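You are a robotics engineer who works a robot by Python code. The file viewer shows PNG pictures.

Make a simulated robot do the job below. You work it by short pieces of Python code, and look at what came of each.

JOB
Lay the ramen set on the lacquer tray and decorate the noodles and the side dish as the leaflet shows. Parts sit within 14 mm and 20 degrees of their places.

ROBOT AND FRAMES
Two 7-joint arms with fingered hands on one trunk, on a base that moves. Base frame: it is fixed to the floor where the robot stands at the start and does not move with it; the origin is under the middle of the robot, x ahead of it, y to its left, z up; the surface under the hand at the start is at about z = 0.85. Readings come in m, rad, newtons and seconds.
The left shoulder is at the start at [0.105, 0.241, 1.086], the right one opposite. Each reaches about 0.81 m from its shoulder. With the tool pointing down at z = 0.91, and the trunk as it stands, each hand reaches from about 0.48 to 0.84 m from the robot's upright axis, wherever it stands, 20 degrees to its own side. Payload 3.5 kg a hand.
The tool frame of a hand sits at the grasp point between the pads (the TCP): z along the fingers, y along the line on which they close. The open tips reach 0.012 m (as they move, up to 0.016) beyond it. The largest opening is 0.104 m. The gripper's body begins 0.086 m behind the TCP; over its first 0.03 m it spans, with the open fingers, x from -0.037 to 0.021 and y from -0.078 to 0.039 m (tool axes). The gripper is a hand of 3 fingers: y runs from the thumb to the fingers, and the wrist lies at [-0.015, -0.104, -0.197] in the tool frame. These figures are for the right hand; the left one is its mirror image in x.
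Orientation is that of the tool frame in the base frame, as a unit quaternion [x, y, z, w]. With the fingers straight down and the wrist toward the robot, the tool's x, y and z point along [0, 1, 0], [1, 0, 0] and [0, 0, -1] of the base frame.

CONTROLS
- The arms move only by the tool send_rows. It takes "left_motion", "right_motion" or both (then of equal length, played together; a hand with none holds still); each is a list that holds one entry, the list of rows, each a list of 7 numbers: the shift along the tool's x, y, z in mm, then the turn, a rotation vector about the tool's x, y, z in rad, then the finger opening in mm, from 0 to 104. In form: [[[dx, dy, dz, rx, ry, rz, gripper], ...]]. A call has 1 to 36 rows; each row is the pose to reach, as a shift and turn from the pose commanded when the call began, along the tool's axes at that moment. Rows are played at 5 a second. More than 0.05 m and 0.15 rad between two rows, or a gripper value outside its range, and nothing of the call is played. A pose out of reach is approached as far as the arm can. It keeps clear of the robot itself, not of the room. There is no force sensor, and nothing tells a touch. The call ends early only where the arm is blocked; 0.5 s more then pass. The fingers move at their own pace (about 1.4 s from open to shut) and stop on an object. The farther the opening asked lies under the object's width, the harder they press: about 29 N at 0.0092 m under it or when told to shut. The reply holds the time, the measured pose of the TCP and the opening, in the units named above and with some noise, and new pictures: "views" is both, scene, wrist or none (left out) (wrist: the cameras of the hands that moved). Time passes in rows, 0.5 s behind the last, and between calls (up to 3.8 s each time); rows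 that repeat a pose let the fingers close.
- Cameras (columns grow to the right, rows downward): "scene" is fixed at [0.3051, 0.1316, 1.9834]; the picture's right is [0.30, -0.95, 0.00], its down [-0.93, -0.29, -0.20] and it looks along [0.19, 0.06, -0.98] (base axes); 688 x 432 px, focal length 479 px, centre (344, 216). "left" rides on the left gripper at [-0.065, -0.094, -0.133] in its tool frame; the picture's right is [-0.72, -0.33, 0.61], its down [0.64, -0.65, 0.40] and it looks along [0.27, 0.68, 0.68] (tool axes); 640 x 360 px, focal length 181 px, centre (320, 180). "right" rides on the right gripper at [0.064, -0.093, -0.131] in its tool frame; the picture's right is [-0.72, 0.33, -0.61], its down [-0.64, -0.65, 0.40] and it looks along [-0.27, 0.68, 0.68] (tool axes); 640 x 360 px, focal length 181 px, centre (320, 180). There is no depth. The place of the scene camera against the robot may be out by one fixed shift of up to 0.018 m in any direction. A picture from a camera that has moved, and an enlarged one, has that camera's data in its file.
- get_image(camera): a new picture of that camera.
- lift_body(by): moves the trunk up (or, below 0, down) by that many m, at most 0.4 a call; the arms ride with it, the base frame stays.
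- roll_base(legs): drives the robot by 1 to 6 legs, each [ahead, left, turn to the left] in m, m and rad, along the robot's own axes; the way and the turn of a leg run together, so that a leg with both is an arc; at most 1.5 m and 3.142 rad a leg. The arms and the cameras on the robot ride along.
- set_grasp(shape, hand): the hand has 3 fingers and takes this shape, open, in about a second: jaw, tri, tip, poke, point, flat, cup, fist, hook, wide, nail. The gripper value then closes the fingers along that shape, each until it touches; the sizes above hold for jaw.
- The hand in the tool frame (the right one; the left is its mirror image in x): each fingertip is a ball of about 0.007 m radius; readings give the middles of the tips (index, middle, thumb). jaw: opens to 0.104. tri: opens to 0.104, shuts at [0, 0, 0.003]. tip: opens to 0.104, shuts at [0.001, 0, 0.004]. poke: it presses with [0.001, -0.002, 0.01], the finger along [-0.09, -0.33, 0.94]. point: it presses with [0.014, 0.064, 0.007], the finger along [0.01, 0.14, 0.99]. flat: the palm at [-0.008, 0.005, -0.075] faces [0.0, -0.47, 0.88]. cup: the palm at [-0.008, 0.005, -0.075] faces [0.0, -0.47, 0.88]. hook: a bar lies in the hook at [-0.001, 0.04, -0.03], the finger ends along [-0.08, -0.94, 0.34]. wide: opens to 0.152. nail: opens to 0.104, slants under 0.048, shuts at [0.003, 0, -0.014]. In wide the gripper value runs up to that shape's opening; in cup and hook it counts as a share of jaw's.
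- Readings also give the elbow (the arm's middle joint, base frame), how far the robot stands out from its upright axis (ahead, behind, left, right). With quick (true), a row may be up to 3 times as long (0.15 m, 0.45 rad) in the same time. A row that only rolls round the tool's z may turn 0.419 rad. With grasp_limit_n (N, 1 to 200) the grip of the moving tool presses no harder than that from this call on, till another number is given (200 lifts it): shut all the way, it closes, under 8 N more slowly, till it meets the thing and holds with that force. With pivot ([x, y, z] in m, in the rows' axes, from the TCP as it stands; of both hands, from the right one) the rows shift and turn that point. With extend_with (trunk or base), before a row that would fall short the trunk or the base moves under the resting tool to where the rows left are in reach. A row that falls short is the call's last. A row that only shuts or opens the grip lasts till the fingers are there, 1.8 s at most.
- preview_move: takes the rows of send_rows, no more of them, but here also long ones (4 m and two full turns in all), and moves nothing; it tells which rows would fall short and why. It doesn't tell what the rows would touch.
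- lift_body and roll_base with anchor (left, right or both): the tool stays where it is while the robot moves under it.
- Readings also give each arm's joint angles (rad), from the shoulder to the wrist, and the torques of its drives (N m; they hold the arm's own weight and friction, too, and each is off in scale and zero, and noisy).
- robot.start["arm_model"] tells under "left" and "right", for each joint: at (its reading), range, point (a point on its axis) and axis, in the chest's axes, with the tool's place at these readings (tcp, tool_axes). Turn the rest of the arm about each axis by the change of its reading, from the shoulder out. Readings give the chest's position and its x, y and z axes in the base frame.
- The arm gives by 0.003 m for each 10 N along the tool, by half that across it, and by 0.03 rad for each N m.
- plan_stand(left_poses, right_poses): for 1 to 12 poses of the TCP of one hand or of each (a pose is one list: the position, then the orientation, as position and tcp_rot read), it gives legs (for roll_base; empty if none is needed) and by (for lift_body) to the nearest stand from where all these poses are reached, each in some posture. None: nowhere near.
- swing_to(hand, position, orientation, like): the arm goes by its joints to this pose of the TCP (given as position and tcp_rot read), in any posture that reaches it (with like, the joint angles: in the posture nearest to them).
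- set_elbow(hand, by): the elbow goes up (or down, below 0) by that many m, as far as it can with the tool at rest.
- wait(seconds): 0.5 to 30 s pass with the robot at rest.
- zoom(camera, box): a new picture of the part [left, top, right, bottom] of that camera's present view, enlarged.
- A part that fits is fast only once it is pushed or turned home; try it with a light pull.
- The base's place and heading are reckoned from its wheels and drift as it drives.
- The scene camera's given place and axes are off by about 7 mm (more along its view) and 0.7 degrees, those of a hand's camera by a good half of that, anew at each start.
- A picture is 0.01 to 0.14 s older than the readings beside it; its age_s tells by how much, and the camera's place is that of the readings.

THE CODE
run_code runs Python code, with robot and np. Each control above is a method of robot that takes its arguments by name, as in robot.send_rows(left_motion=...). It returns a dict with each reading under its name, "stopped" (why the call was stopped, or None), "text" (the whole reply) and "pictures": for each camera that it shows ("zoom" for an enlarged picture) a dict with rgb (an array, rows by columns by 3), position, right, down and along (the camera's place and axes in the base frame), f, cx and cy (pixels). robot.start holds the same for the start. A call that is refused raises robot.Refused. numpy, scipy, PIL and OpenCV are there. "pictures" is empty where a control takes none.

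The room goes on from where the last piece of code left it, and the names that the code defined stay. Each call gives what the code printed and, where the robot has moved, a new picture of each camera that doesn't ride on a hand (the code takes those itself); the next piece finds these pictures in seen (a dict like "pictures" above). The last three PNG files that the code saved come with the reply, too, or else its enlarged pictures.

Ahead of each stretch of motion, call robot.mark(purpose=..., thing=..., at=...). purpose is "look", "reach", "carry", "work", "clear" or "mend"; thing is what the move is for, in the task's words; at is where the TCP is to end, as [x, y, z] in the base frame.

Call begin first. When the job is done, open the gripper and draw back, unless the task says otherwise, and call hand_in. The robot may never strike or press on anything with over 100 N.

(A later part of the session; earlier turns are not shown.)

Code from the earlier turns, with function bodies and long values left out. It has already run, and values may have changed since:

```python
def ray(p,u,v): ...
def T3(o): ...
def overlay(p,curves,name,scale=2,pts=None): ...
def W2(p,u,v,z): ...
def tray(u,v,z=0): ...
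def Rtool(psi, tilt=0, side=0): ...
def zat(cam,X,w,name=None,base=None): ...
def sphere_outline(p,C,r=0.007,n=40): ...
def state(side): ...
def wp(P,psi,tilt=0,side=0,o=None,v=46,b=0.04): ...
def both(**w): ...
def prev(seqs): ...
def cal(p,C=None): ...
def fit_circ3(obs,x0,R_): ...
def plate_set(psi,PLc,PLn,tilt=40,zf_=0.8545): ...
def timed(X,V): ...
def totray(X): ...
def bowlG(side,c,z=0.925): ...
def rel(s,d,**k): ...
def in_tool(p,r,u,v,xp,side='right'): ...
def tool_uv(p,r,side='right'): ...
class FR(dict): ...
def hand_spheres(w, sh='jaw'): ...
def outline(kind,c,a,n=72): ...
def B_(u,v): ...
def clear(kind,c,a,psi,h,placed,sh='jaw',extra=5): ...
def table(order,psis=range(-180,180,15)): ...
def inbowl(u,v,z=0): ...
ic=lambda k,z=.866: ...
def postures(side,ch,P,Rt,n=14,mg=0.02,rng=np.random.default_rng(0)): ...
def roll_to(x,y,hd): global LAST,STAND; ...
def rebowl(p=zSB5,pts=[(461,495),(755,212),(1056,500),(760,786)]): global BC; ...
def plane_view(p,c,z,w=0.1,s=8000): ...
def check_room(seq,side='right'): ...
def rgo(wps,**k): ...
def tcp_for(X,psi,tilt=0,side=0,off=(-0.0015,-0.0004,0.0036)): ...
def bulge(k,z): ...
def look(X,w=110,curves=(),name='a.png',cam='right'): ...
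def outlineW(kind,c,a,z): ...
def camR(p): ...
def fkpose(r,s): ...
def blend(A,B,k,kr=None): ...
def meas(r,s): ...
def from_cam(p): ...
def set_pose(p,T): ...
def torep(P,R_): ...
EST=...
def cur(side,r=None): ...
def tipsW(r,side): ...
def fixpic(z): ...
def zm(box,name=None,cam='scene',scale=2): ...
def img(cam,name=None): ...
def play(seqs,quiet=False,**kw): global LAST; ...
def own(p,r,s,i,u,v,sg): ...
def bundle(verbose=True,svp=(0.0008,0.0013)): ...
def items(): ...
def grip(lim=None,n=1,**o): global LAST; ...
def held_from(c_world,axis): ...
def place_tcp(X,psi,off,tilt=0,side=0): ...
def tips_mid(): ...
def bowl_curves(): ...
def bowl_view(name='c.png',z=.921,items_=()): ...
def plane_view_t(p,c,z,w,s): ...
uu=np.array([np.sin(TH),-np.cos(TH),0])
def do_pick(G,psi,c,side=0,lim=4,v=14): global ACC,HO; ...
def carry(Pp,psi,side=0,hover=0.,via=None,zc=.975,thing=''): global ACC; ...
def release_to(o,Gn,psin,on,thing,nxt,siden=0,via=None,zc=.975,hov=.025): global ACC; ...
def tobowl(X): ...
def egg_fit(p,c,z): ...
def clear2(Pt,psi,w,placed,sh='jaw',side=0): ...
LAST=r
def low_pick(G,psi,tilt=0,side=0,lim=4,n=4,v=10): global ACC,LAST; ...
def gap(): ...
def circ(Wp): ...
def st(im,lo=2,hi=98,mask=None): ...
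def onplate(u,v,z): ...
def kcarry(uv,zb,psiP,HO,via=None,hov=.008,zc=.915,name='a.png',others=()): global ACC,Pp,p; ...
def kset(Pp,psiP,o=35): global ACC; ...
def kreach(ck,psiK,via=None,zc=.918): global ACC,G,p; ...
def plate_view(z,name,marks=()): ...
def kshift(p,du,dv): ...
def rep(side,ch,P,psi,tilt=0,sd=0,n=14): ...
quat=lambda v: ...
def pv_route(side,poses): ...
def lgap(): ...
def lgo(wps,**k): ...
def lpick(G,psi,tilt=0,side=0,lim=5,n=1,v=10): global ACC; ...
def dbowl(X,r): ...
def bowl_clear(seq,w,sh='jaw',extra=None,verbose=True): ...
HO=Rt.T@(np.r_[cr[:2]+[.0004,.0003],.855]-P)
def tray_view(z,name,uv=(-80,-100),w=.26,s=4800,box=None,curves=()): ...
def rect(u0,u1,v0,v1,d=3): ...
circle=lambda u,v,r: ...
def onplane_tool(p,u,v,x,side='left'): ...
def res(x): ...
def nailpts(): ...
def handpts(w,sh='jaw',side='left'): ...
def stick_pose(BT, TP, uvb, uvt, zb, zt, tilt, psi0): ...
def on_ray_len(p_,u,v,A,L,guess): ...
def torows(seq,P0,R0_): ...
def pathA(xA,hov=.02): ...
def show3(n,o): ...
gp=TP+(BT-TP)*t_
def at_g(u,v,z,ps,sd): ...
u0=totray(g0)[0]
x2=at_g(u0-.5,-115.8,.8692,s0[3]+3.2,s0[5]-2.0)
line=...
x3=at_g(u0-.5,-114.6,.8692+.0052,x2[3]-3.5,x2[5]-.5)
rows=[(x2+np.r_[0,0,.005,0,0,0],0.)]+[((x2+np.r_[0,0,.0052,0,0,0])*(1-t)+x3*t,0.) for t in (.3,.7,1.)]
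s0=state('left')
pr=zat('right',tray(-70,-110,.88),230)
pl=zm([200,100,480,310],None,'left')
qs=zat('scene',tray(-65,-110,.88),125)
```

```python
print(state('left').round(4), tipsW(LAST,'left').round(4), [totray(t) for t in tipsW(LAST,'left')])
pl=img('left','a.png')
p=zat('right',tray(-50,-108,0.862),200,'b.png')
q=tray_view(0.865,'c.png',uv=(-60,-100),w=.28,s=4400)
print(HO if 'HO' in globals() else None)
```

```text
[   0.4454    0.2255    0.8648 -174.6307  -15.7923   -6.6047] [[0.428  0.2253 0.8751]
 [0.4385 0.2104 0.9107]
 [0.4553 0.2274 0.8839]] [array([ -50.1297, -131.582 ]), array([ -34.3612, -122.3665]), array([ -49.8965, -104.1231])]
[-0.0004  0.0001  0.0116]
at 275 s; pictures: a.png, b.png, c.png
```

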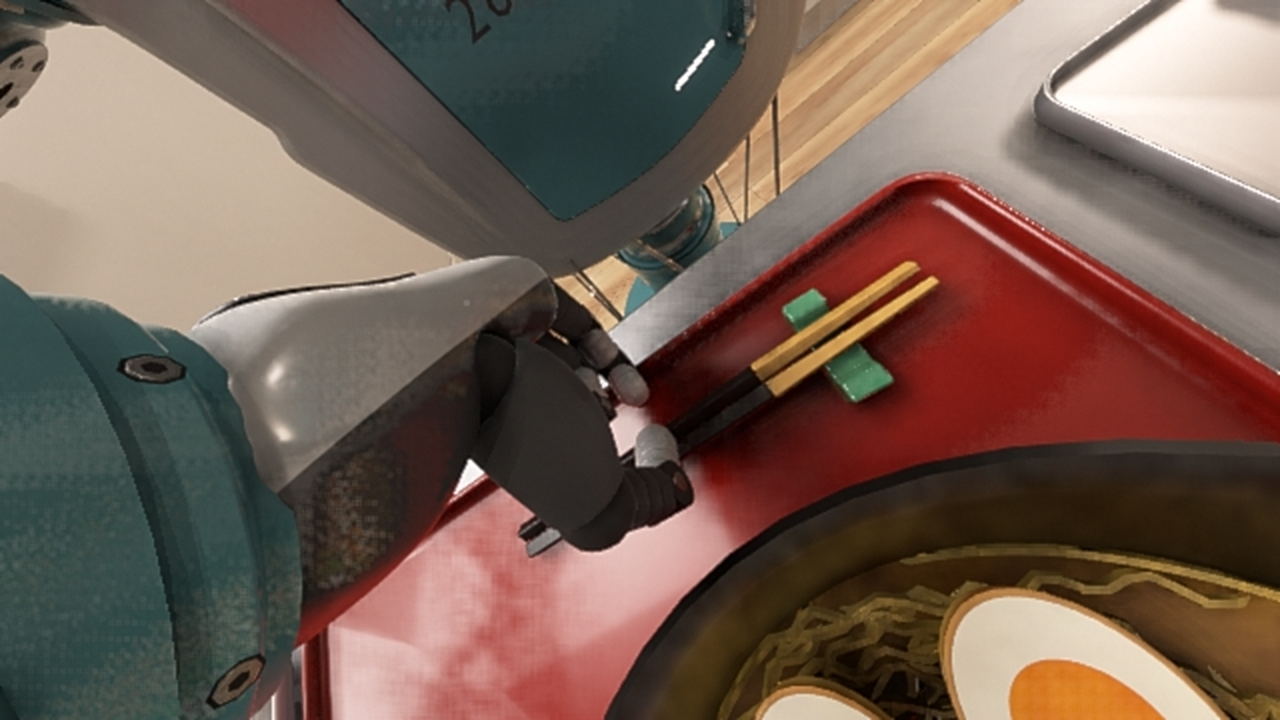

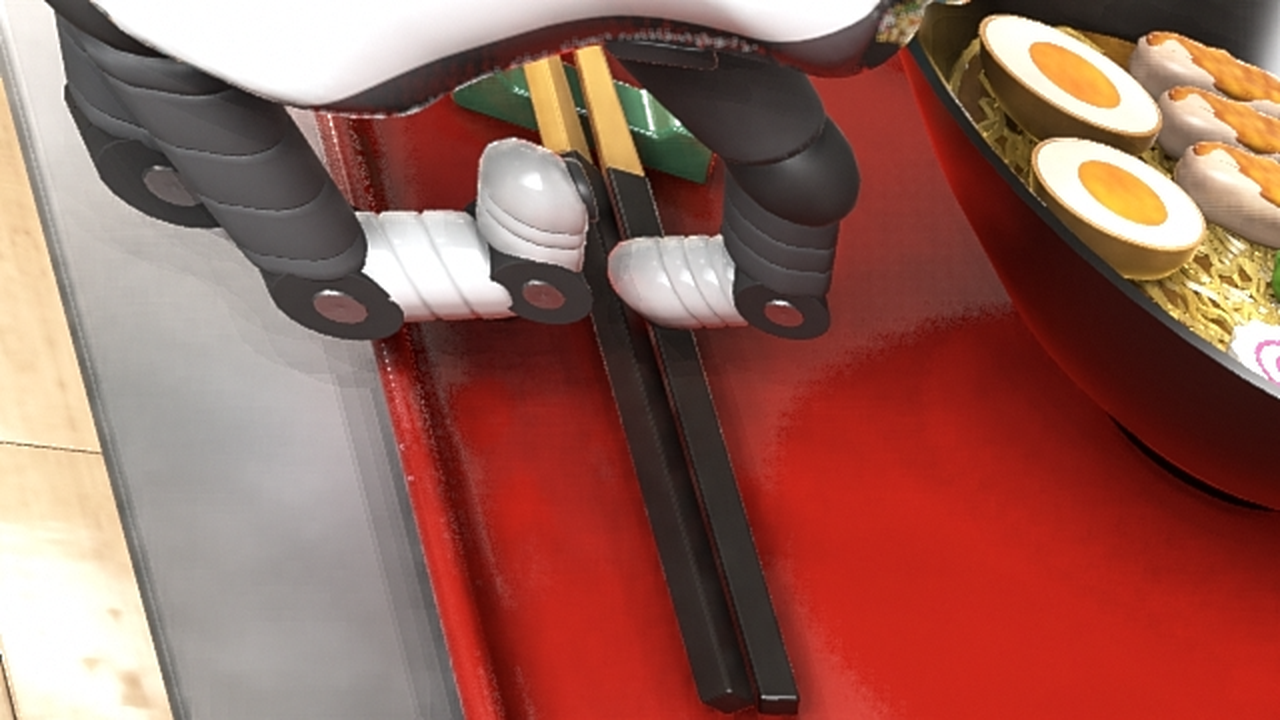

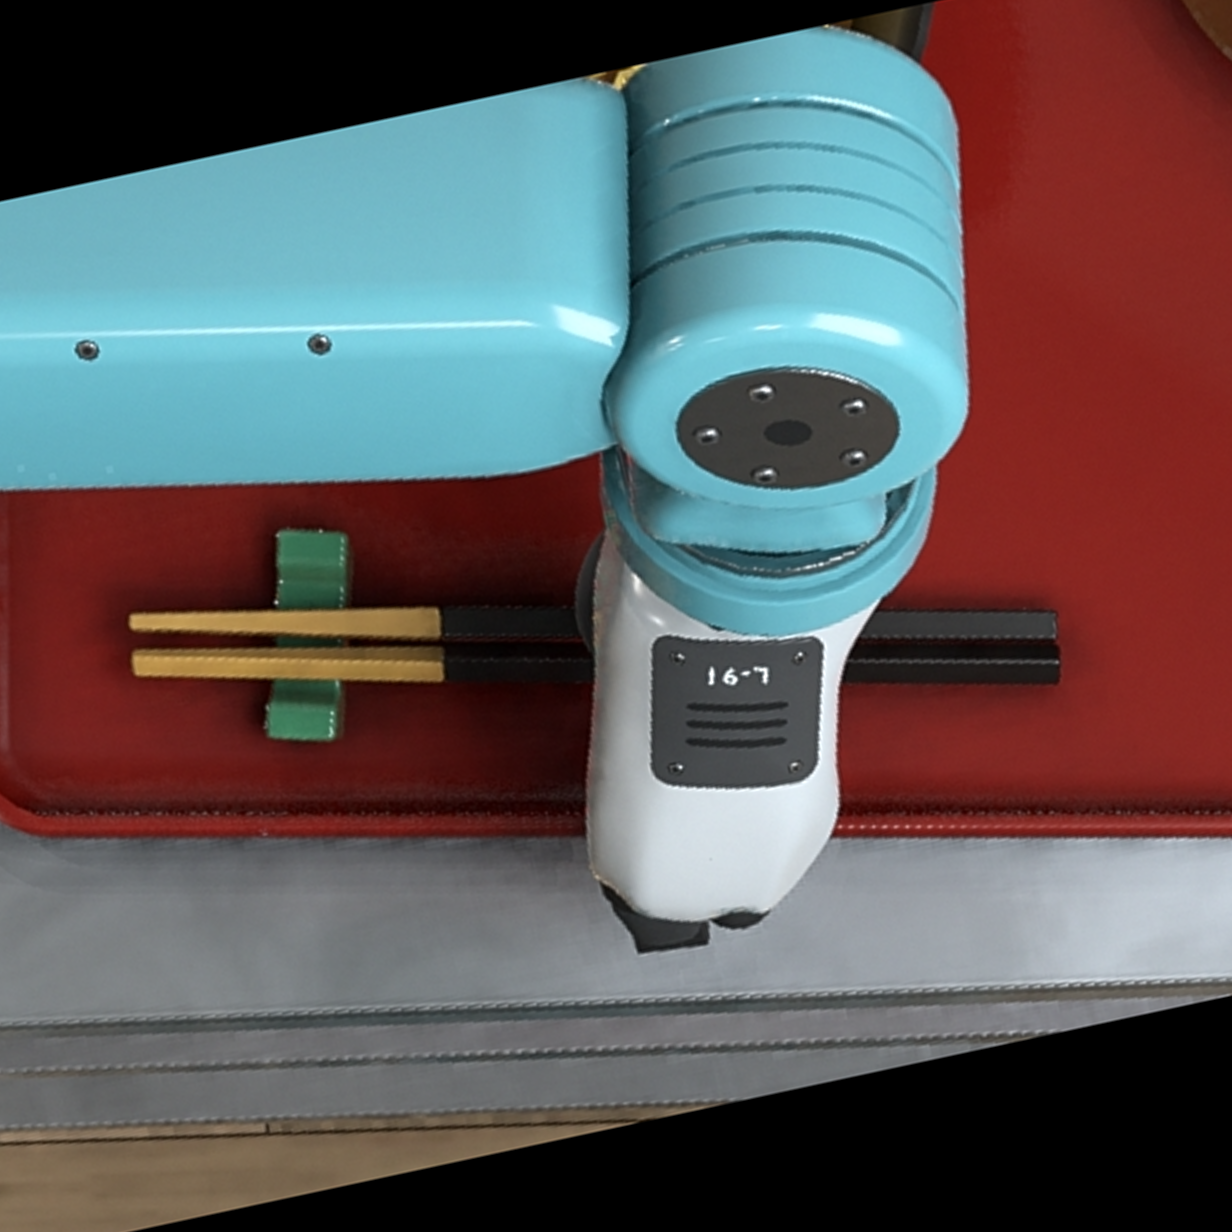

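```python
print('gp',gp)
print(LAST['left_fingertips'])
pb=zat('right',tray(35,-106,0.862),60,'a.png')
pt=zat('right',tray(-50,-118,0.875),125,'b.png')
pl2=zat('left',tray(-80,-112,0.87),210,'c.png')
print(cal(pb)['position'], totray(cal(pb)['position']))
```

```text
gp [-0.003  -0.0026 -0.0092]
[[-0.0031, 0.0139, -0.0144], [0.009, -0.0045, -0.0478], [-0.0027, -0.0149, -0.0154]]
[ 0.4283 -0.0628  1.1291] [ 237.046 -155.331]
at 275 s; pictures: a.png, b.png, c.png
```

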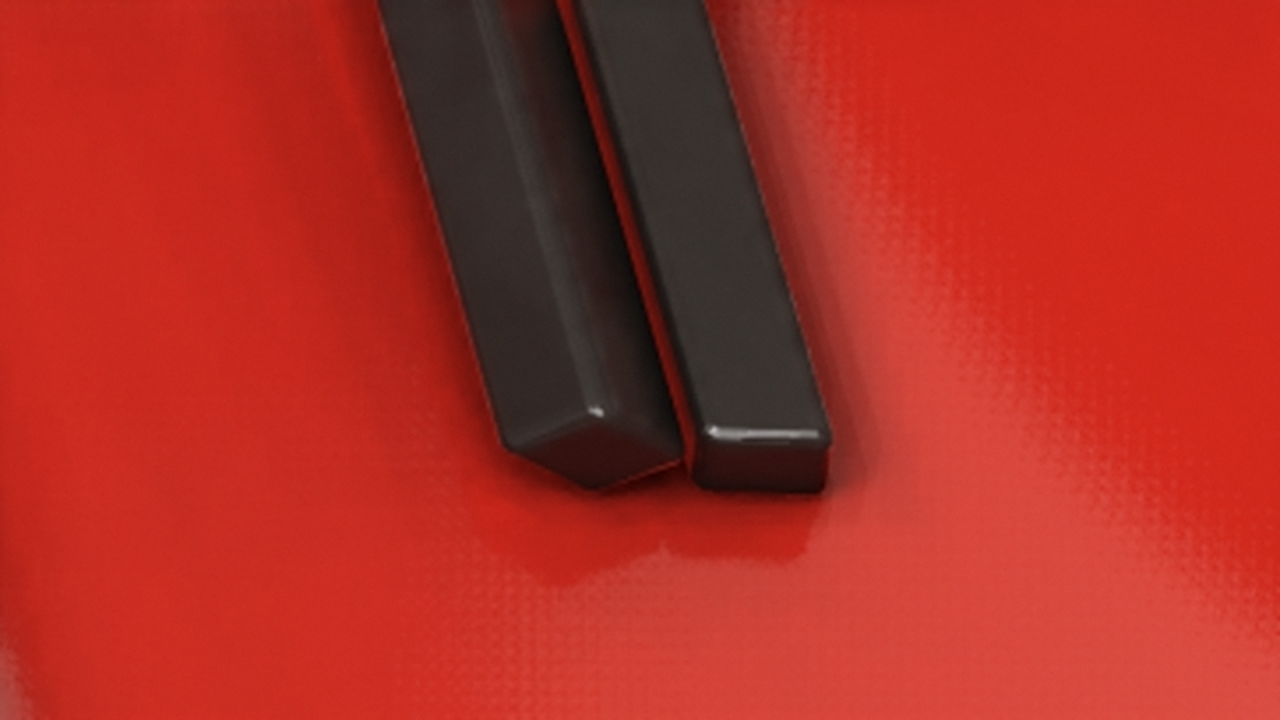

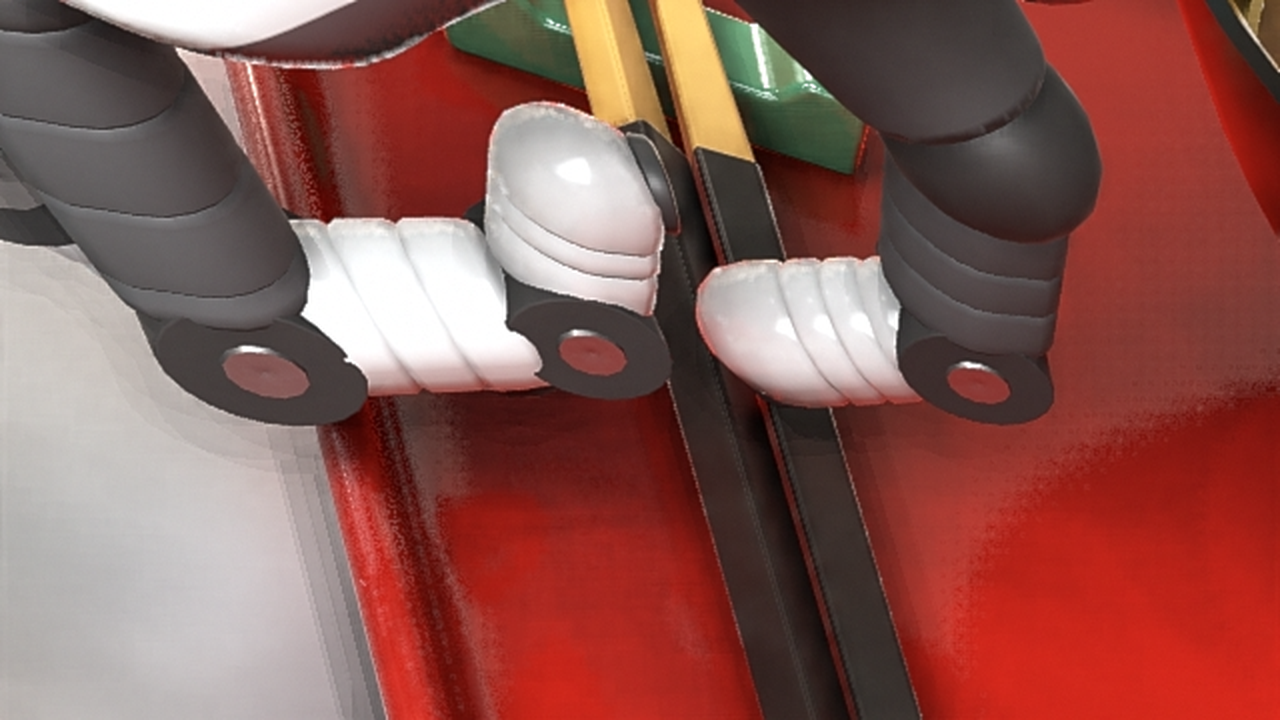

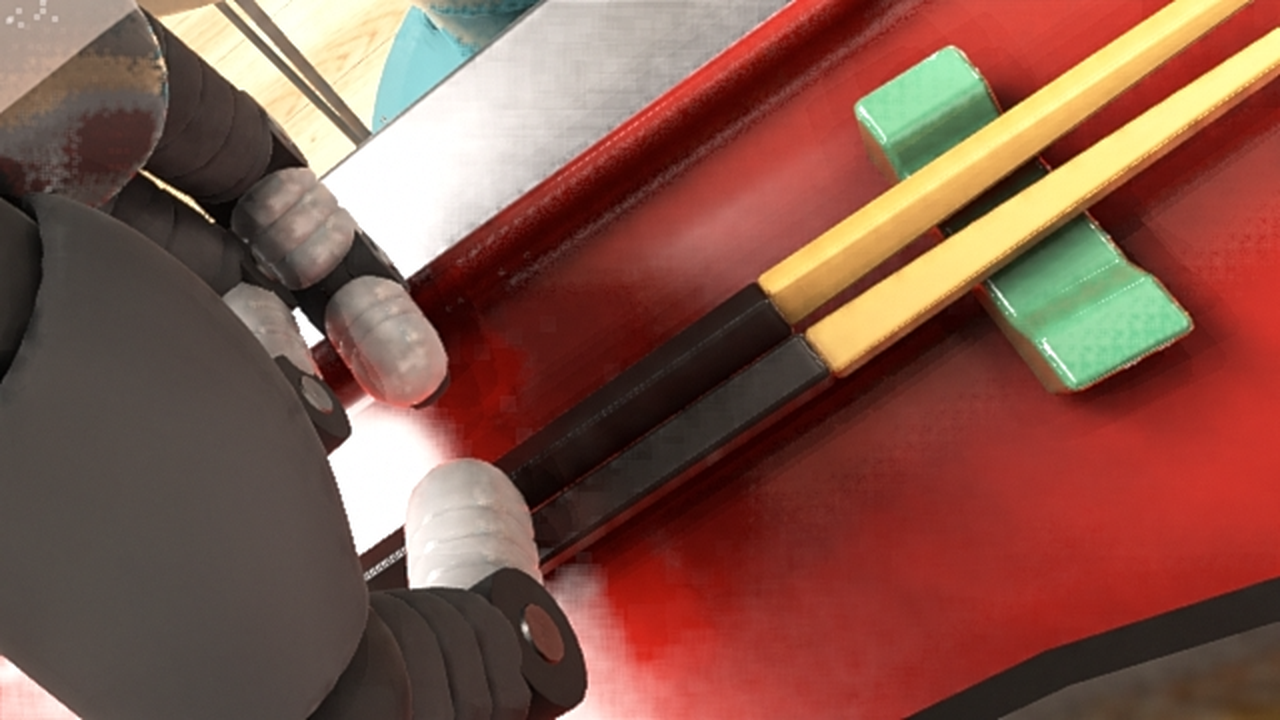

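```python
for nm,o in [('A top',[(pt,641,121),(pl2,759,283)]),('B near',[(pt,698,149),(pl2,803,335)]),('B far',[(pt,756,163),(pl2,832,371)])]:
    X=T3(o);print(nm,X, )
    Xp=X[0] if isinstance(X,tuple) else X
    print('   ',totray(Xp),Xp[2])
for nm,(u,v),z in [('A top',(597,410),.8662),('A bot',(595,491),.8565),('A near',(503,448),.8614),('A far',(683,460),.8614),('B tn',(706,430),.8635),('B tf',(829,433),.8635),('B bn',(696,488),.8565),('B bf',(824,490),.8565)]:
    print(nm,totray(W2(pb,u,v,z)).round(1))
tp=tipsW(LAST,'left');print(tp[2],totray(tp[2]))
overlay(pt,[sphere_outline(pt,c) for c in tp],'a.png');overlay(pl2,[sphere_outline(pl2,c) for c in tp],'b.png')
print(meas(LAST,'left')[0]-EST['left'][0], LAST['left_joint torques'])
```

```text
A top (array([0.4445, 0.2755, 0.8729]), [0.00022708750762799875, 0.00022708750762809793])
    [ -98.7702 -110.9306] 0.8729043266538182
B near (array([0.4515, 0.2771, 0.8697]), [0.0009731758923919318, 0.0009731758923919118])
    [ -99.7957 -103.8292] 0.8697000143420154
B far (array([0.4576, 0.2778, 0.8701]), [0.0009123097999555718, 0.0009123097999555933])
    [-99.9057 -97.6649] 0.8701056903976515
A top [  41.2 -110.3]
A bot [  40.3 -110. ]
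A near [  40.9 -114.7]
A far [  41.2 -105.9]
B tn [  40.3 -104.6]
B tf [ 40.1 -98.3]
B bn [  39.8 -104.7]
B bf [ 39.5 -98. ]
[0.4553 0.2274 0.8839] [ -49.8965 -104.1231]
[ 0.0005 -0.0003  0.0009] [11.36, 0.2, 5.27, -0.39, 0.35, -0.06, -0.03]
at 275 s; pictures: a.png, b.png
```

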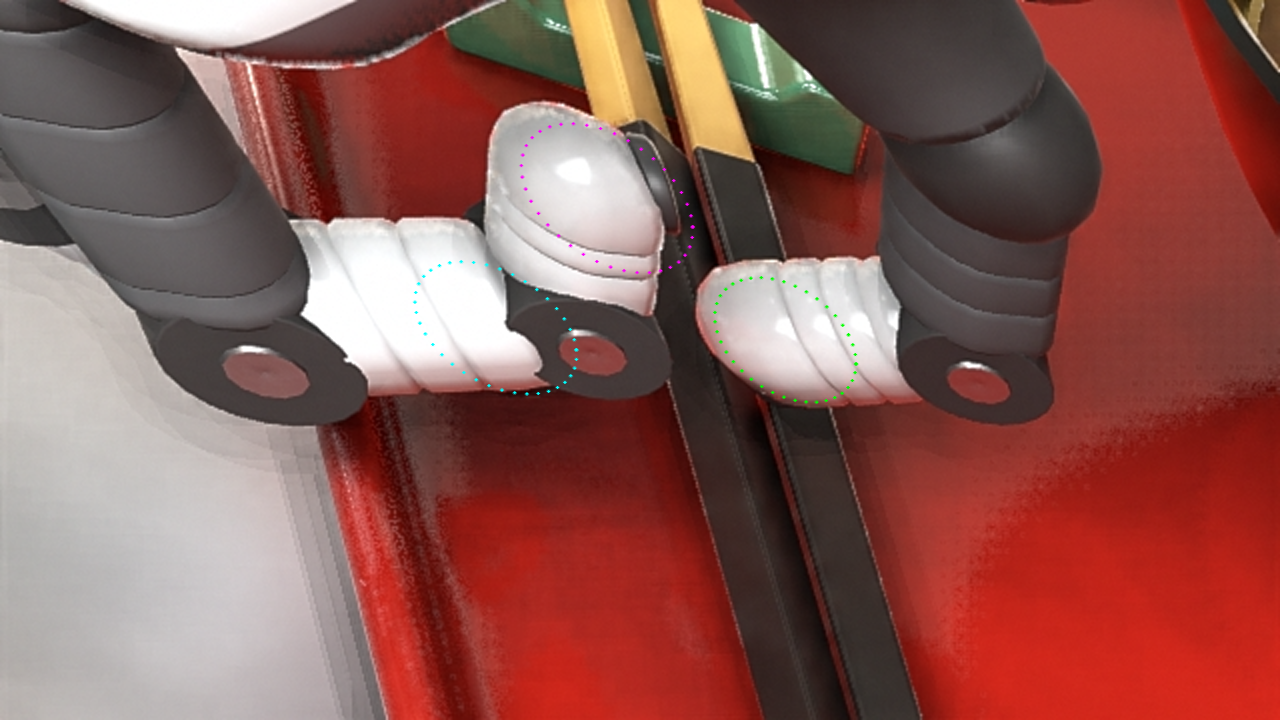

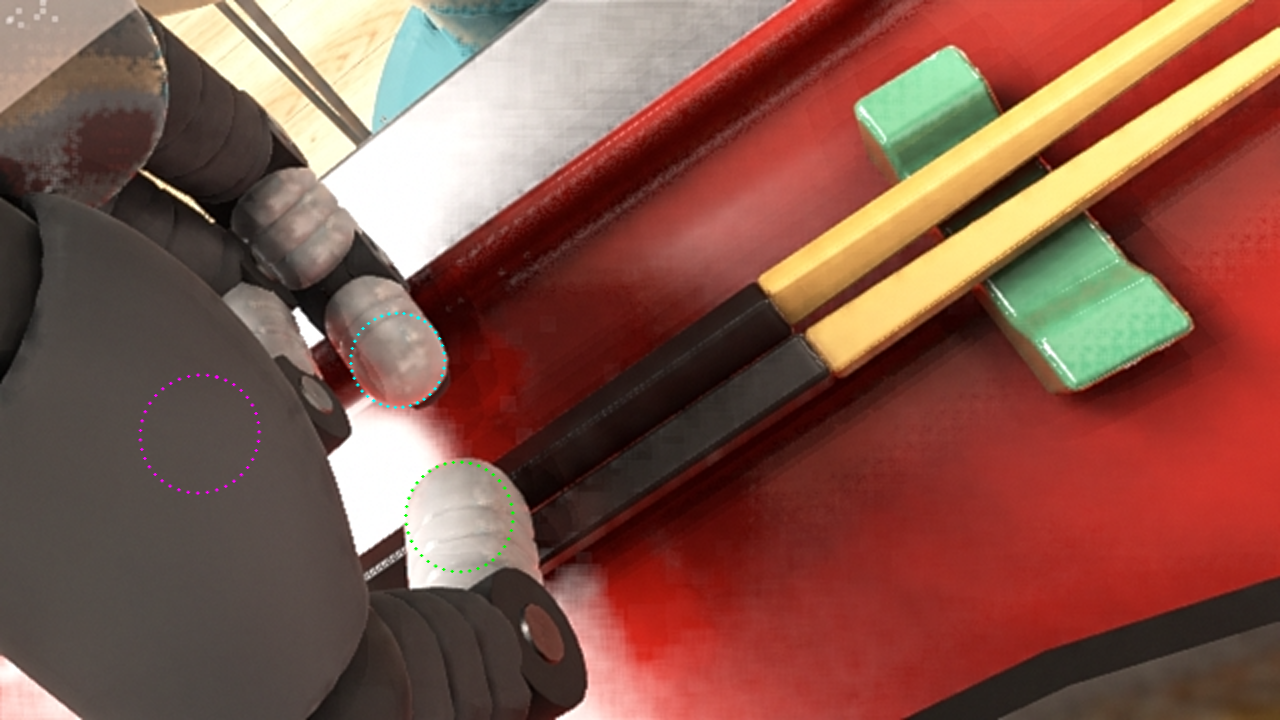

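```python
th=np.array(LAST['left_fingertips'][2]);s1=state('left')
def at_th(v,z,tl,u=-50): return tray(u,v,z)-Rtool(s1[3],tl,s1[5])@th
ACC=25.
W=[wp(at_th(-102.0,.8800,-4),s1[3],-4,s1[5],v=16,b=.002),
   wp(at_th(-103.0,.8760,-1),s1[3],-1,s1[5],v=6,b=.001),
   wp(at_th(-110.5,.8752,-1),s1[3],-1,s1[5],v=2.5,b=.0008),
   wp(at_th(-111.5,.8850,-1),s1[3],-1,s1[5],v=6,b=.001)]
sq=both(left=W);prev(sq);bowl_clear(sq['left'],14,'nail')
ix=np.array(LAST['left_fingertips'][0])
for x,o in sq['left']:
    R_=Rtool(*x[3:]);a=x[:3]+R_@th;b=x[:3]+R_@ix;print(totray(a).round(1),a[2].round(4),'| idx',totray(b).round(1),b[2].round(4),x[3:].round(1))
```

```text
8 rows: every row is in reach
left fingertips at the last pose, as now bent (base frame): [[0.417, 0.222, 0.883], [0.436, 0.208, 0.916], [0.446, 0.224, 0.885]]
bowl clearance 0.5 mm at row 4 of 8, point [-12. -60. -90.  10.] last row 8.7
[ -49.9 -103.7] 0.8832 | idx [ -50.1 -131.5] 0.8755 [-174.6  -13.6   -6.6]
[ -50.  -102.5] 0.8811 | idx [ -50.2 -131. ] 0.8766 [-174.6   -7.3   -6.6]
[ -50.  -102.6] 0.8774 | idx [ -50.2 -131.4] 0.8754 [-174.6   -2.1   -6.6]
[ -50.  -104.7] 0.8758 | idx [ -50.2 -133.4] 0.8744 [-174.6   -1.    -6.6]
[ -50.  -107.1] 0.8756 | idx [ -50.2 -135.9] 0.8741 [-174.6   -1.    -6.6]
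[ -50.  -109.6] 0.8753 | idx [ -50.2 -138.4] 0.8738 [-174.6   -1.    -6.6]
[ -50. -111.] 0.8798 | idx [ -50.2 -139.7] 0.8783 [-174.6   -1.    -6.6]
[ -50.  -111.5] 0.885 | idx [ -50.2 -140.3] 0.8836 [-174.6   -1.    -6.6]
at 275 s; pictures: scene
```

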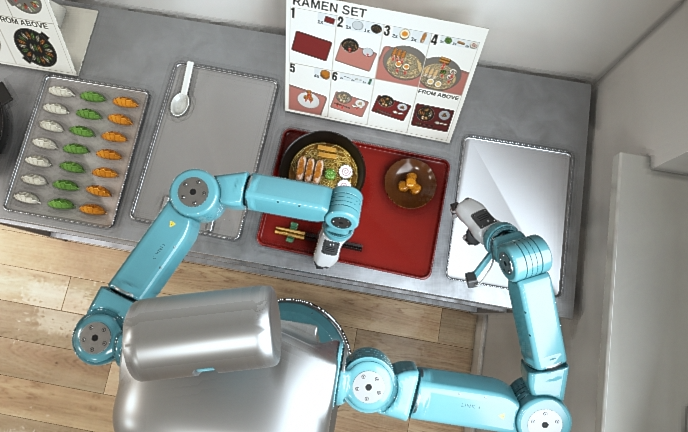

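```python
U=-10;zB=0.863+(40-U)/140*0.0069
ACC=25.
W=[wp(at_th(-102.5,zB+.0125,-5,U-3),s1[3],-5,s1[5],v=18,b=.003),
   wp(at_th(-103.0,zB+.0087,-2,U),s1[3],-2,s1[5],v=6,b=.001),
   wp(at_th(-110.5,zB+.0078,-2,U),s1[3],-2,s1[5],v=2.5,b=.0008),
   wp(at_th(-111.5,zB+.020,-4,U),s1[3],-4,s1[5],v=7,b=.001)]
sq=both(left=W);ok=prev(sq);cl=bowl_clear(sq['left'],14,'nail')
for x,o in sq['left']:
    R_=Rtool(*x[3:]);a=x[:3]+R_@th;b=x[:3]+R_@ix;print(totray(a).round(1),a[2].round(4),'| idx',totray(b).round(1),b[2].round(4),x[3:].round(1))
print(zB)
```

```text
9 rows: left hand would fall short: row 3, 4, 5, 6, 7, 8, 9 (row 3: joint 2 at its end (1 is at the shoulder); short by 0.008 m and 0.035 rad; no clear posture reaches the last pose from here; it does with the base -0.071 m ahead and -0.071 to the left; it does with the tool turned by [-0.175, -0.192, -0.035] rad about the base axes; with extend_with the robot looks for a place from which the rows are in reach)
left fingertips at the last pose, as now bent (base frame): [[0.421, 0.182, 0.882], [0.438, 0.168, 0.916], [0.449, 0.185, 0.885]]
bowl clearance 13.6 mm at row 4 of 9, point [-12. -60. -90.  10.] last row 27.6
[ -43.8 -103.8] 0.8829 | idx [ -44.  -131.5] 0.875 [-174.6  -14.    -6.6]
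[ -28.2 -103.1] 0.8805 | idx [ -28.4 -131.4] 0.8748 [-174.6   -9.4   -6.6]
[ -13.1 -102.6] 0.8775 | idx [ -13.3 -131.2] 0.8742 [-174.6   -4.7   -6.6]
[ -10.1 -103.3] 0.8742 | idx [ -10.3 -132.1] 0.8722 [-174.6   -2.1   -6.6]
[ -10.  -105.7] 0.8738 | idx [ -10.2 -134.4] 0.8719 [-174.6   -2.    -6.6]
[ -10.  -107.9] 0.8736 | idx [ -10.2 -136.7] 0.8716 [-174.6   -2.    -6.6]
[ -10.  -110.3] 0.8735 | idx [ -10.2 -139.1] 0.8715 [-174.6   -2.    -6.6]
[ -10. -111.] 0.8799 | idx [ -10.2 -139.8] 0.8774 [-174.6   -3.1   -6.6]
[ -10.  -111.5] 0.8855 | idx [ -10.2 -140.2] 0.8825 [-174.6   -4.    -6.6]
0.8654642857142857
at 275 s; pictures: scene
```

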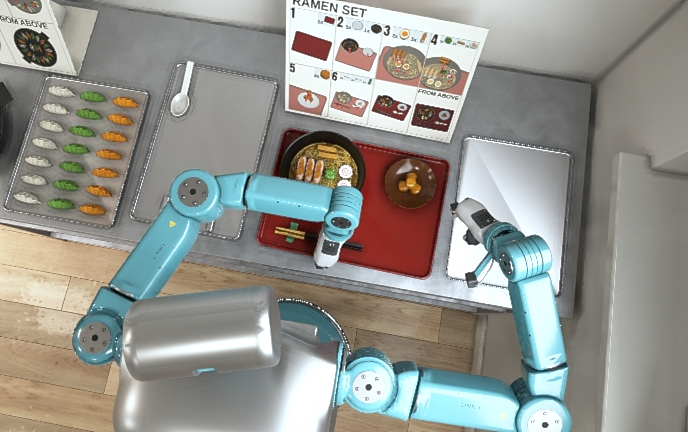

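```python
def nudge(U,tl):
    zB=0.863+(40-U)/140*0.0069
    return [wp(at_th(-102.6,zB+.0120,tl-2,U-1),s1[3],tl-2,s1[5],v=16,b=.002),
   wp(at_th(-103.0,zB+.0087,tl,U),s1[3],tl,s1[5],v=6,b=.001),
   wp(at_th(-110.5,zB+.0078,tl,U),s1[3],tl,s1[5],v=2.5,b=.0008),
   wp(at_th(-111.5,zB+.020,tl-2,U),s1[3],tl-2,s1[5],v=7,b=.001)]
for U,tl in [(-35,-5),(-40,-6),(-30,-5)]:
    sq=both(left=nudge(U,tl));ok=prev(sq);cl=bowl_clear(sq['left'],14,'nail')
    d=[]
    for x,o in sq['left']:
        b=x[:3]+Rtool(*x[3:])@ix;d.append((np.hypot(totray(b)[1]+146.5,(b[2]-.866)*1000)-7,(b[2]-.8565)*1000-7))
    print(U,tl,ok,np.min(d,0))
```

```text
8 rows: every row is in reach
left fingertips at the last pose, as now bent (base frame): [[0.419, 0.207, 0.882], [0.434, 0.192, 0.916], [0.447, 0.209, 0.887]]
bowl clearance 8.0 mm at row 3 of 8, point [-12. -60. -90.  10.] last row 20.5
-35 -5 True [2.3397 7.6538]
8 rows: every row is in reach
left fingertips at the last pose, as now bent (base frame): [[0.419, 0.212, 0.882], [0.433, 0.197, 0.916], [0.447, 0.214, 0.887]]
bowl clearance 8.0 mm at row 3 of 8, point [-12. -60. -90.  10.] last row 20.2
-40 -6 True [2.1672 7.4563]
8 rows: every row is in reach
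left fingertips at the last pose, as now bent (base frame): [[0.419, 0.202, 0.882], [0.435, 0.187, 0.916], [0.448, 0.204, 0.886]]
bowl clearance 9.4 mm at row 3 of 8, point [-12. -60. -90.  10.] last row 22.3
-30 -5 True [2.206  7.4074]
at 275 s; pictures: scene
```

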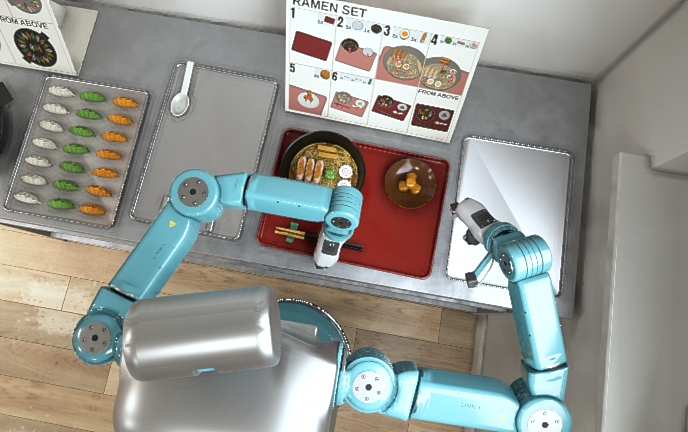

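```python
W=nudge(-33,-4.5)[:3]
robot.mark(purpose='mend',thing='second chopstick, standing on its edge',at=[float(a) for a in W[-1]['x'][:3]])
ACC=25.
lgo(W)
tp=tipsW(LAST,'left');print(tp[2],totray(tp[2]),LAST['left_joint torques'])
pb=zat('right',tray(35,-106,0.862),60,'a.png')
look(tray(-35,-112,0.872),125,name='b.png');look(tray(-80,-112,0.87),230,name='c.png',cam='left')
```

```text
6 rows: every row is in reach
left fingertips at the last pose, as now bent (base frame): [[0.42, 0.205, 0.871], [0.437, 0.191, 0.905], [0.449, 0.207, 0.874]]
  off mm [ 0.9 -0.3  1.3] mrad [-3.  2.  3.]
left at [   0.4373    0.2077    0.8582 -174.563    -4.4411   -6.5496] w 0.0143 elbow [0.4273, 0.4352, 1.0666] q [1.756, -0.363, -1.571, 1.075, 2.063, -1.747, -1.655]
t 276.7 chest [0.1533, 0.292, 1.0858] stopped None []
[0.4516 0.2106 0.8736] [ -33.4303 -109.2266] [10.56, -0.44, 4.16, 0.38, 0.43, -0.21, 0.02]
at 277 s; pictures: scene, a.png, b.png, c.png
```

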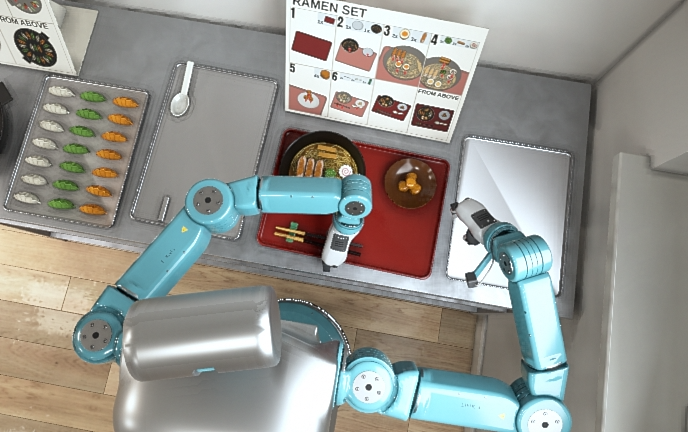

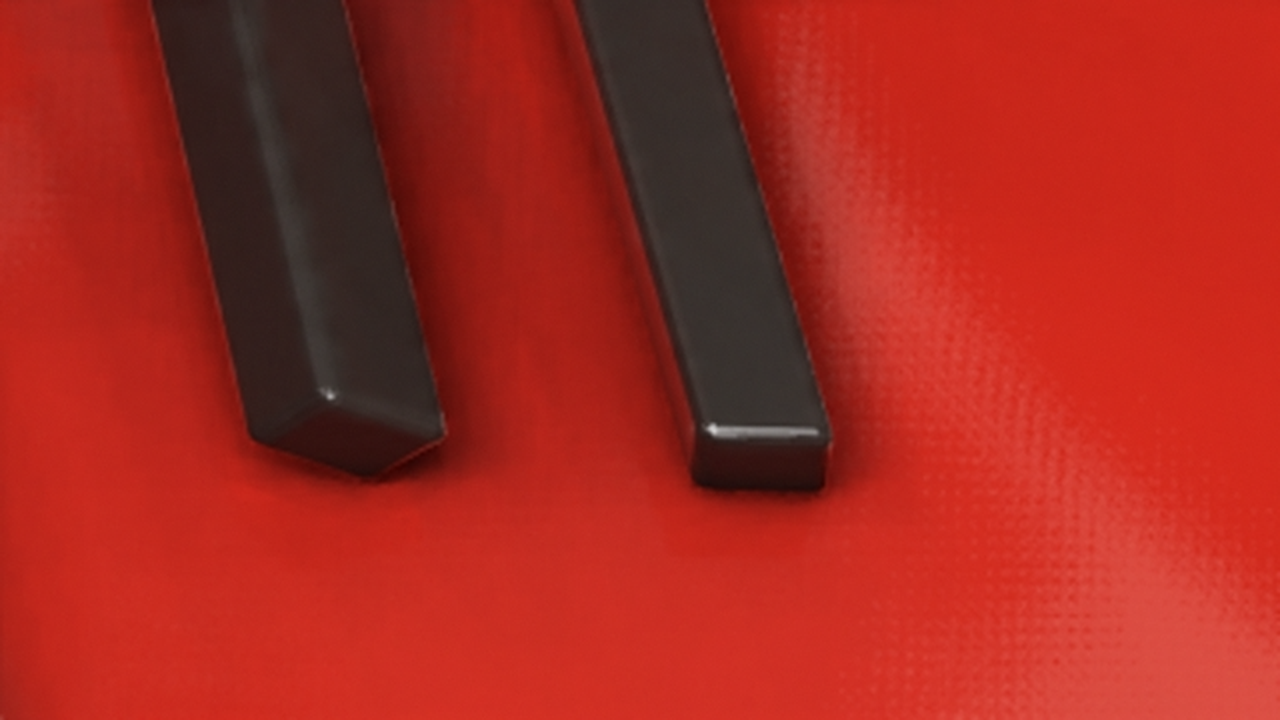

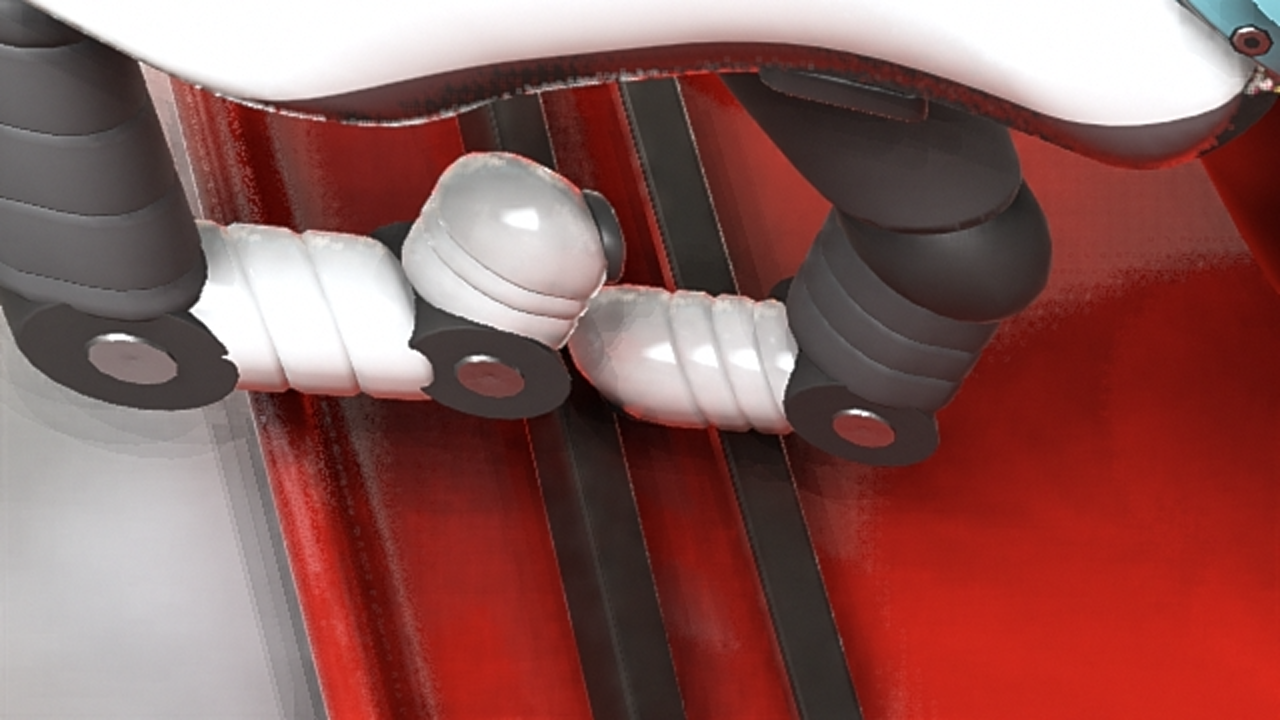

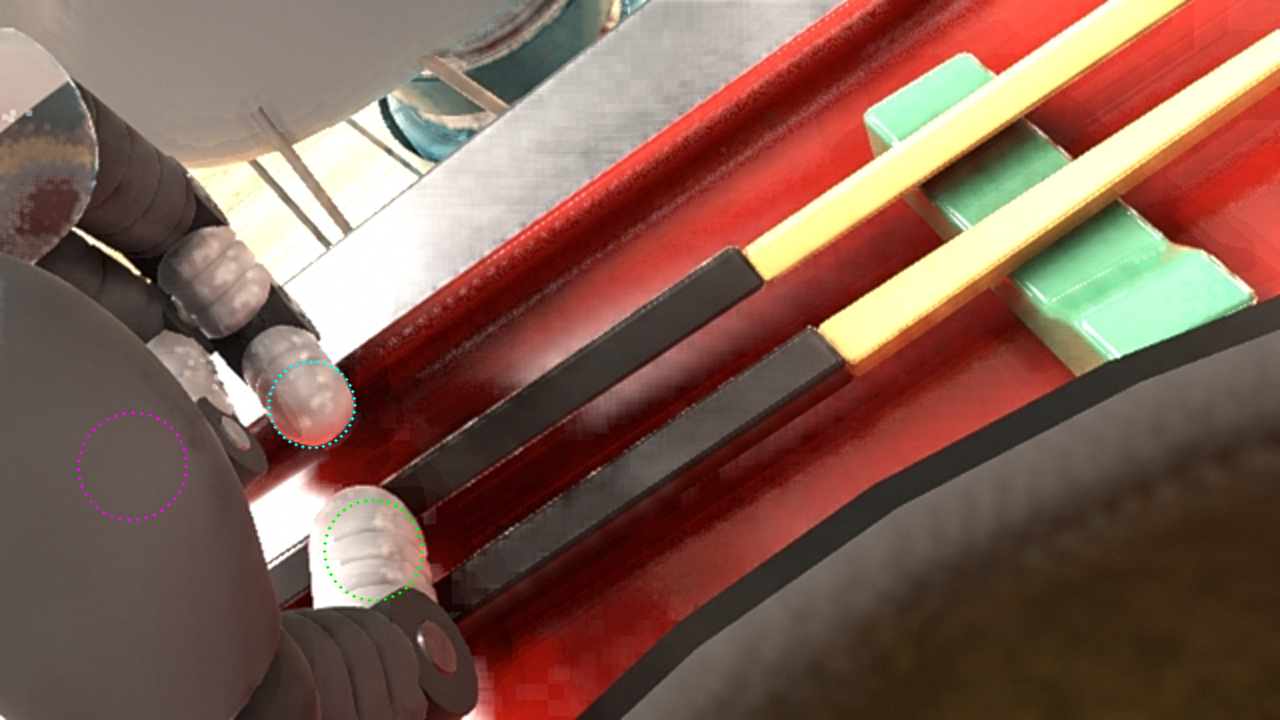

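```python
def onu(p,u,v,U):
    o,d=ray(cal(p),u/2,v/2);n=np.r_[uu[:2],0];t=((tray(U,0,0)-o)@n)/(d@n);X=o+t*d;return np.r_[totray(X)[1],X[2]*1000]
for nm,(u,v) in [('B tn',(706,430)),('B tf',(829,433)),('B bn',(696,488)),('B bf',(824,490))]: print(nm,onu(pb,u,v,40).round(1))
Xb=W2(pb,370,481,.8565);Ub=totray(Xb)[0];print(totray(Xb))
for nm,(u,v) in [('top',(328,394)),('near',(250,438)),('bot',(370,481)),('far',(446,437))]: print(nm,onu(pb,u,v,Ub).round(1))
q=tray_view(0.865,'a.png',uv=(-65,-108),w=.25,s=4800)
pl3=zat('left',tray(-145,-112,0.868),110,'b.png')
pl4=zat('left',tray(-35,-120,0.868),80,'c.png')
```

```text
B tn [-104.6  863.1]
B tf [-98.2 863.4]
B bn [-104.8  856.8]
B bf [-98.1 857.2]
[  40.2726 -120.8279]
top [-122.7  865.1]
near [-126.3  860.4]
bot [-120.8  856.5]
far [-117.3  861.4]
at 277 s; pictures: a.png, b.png, c.png
```

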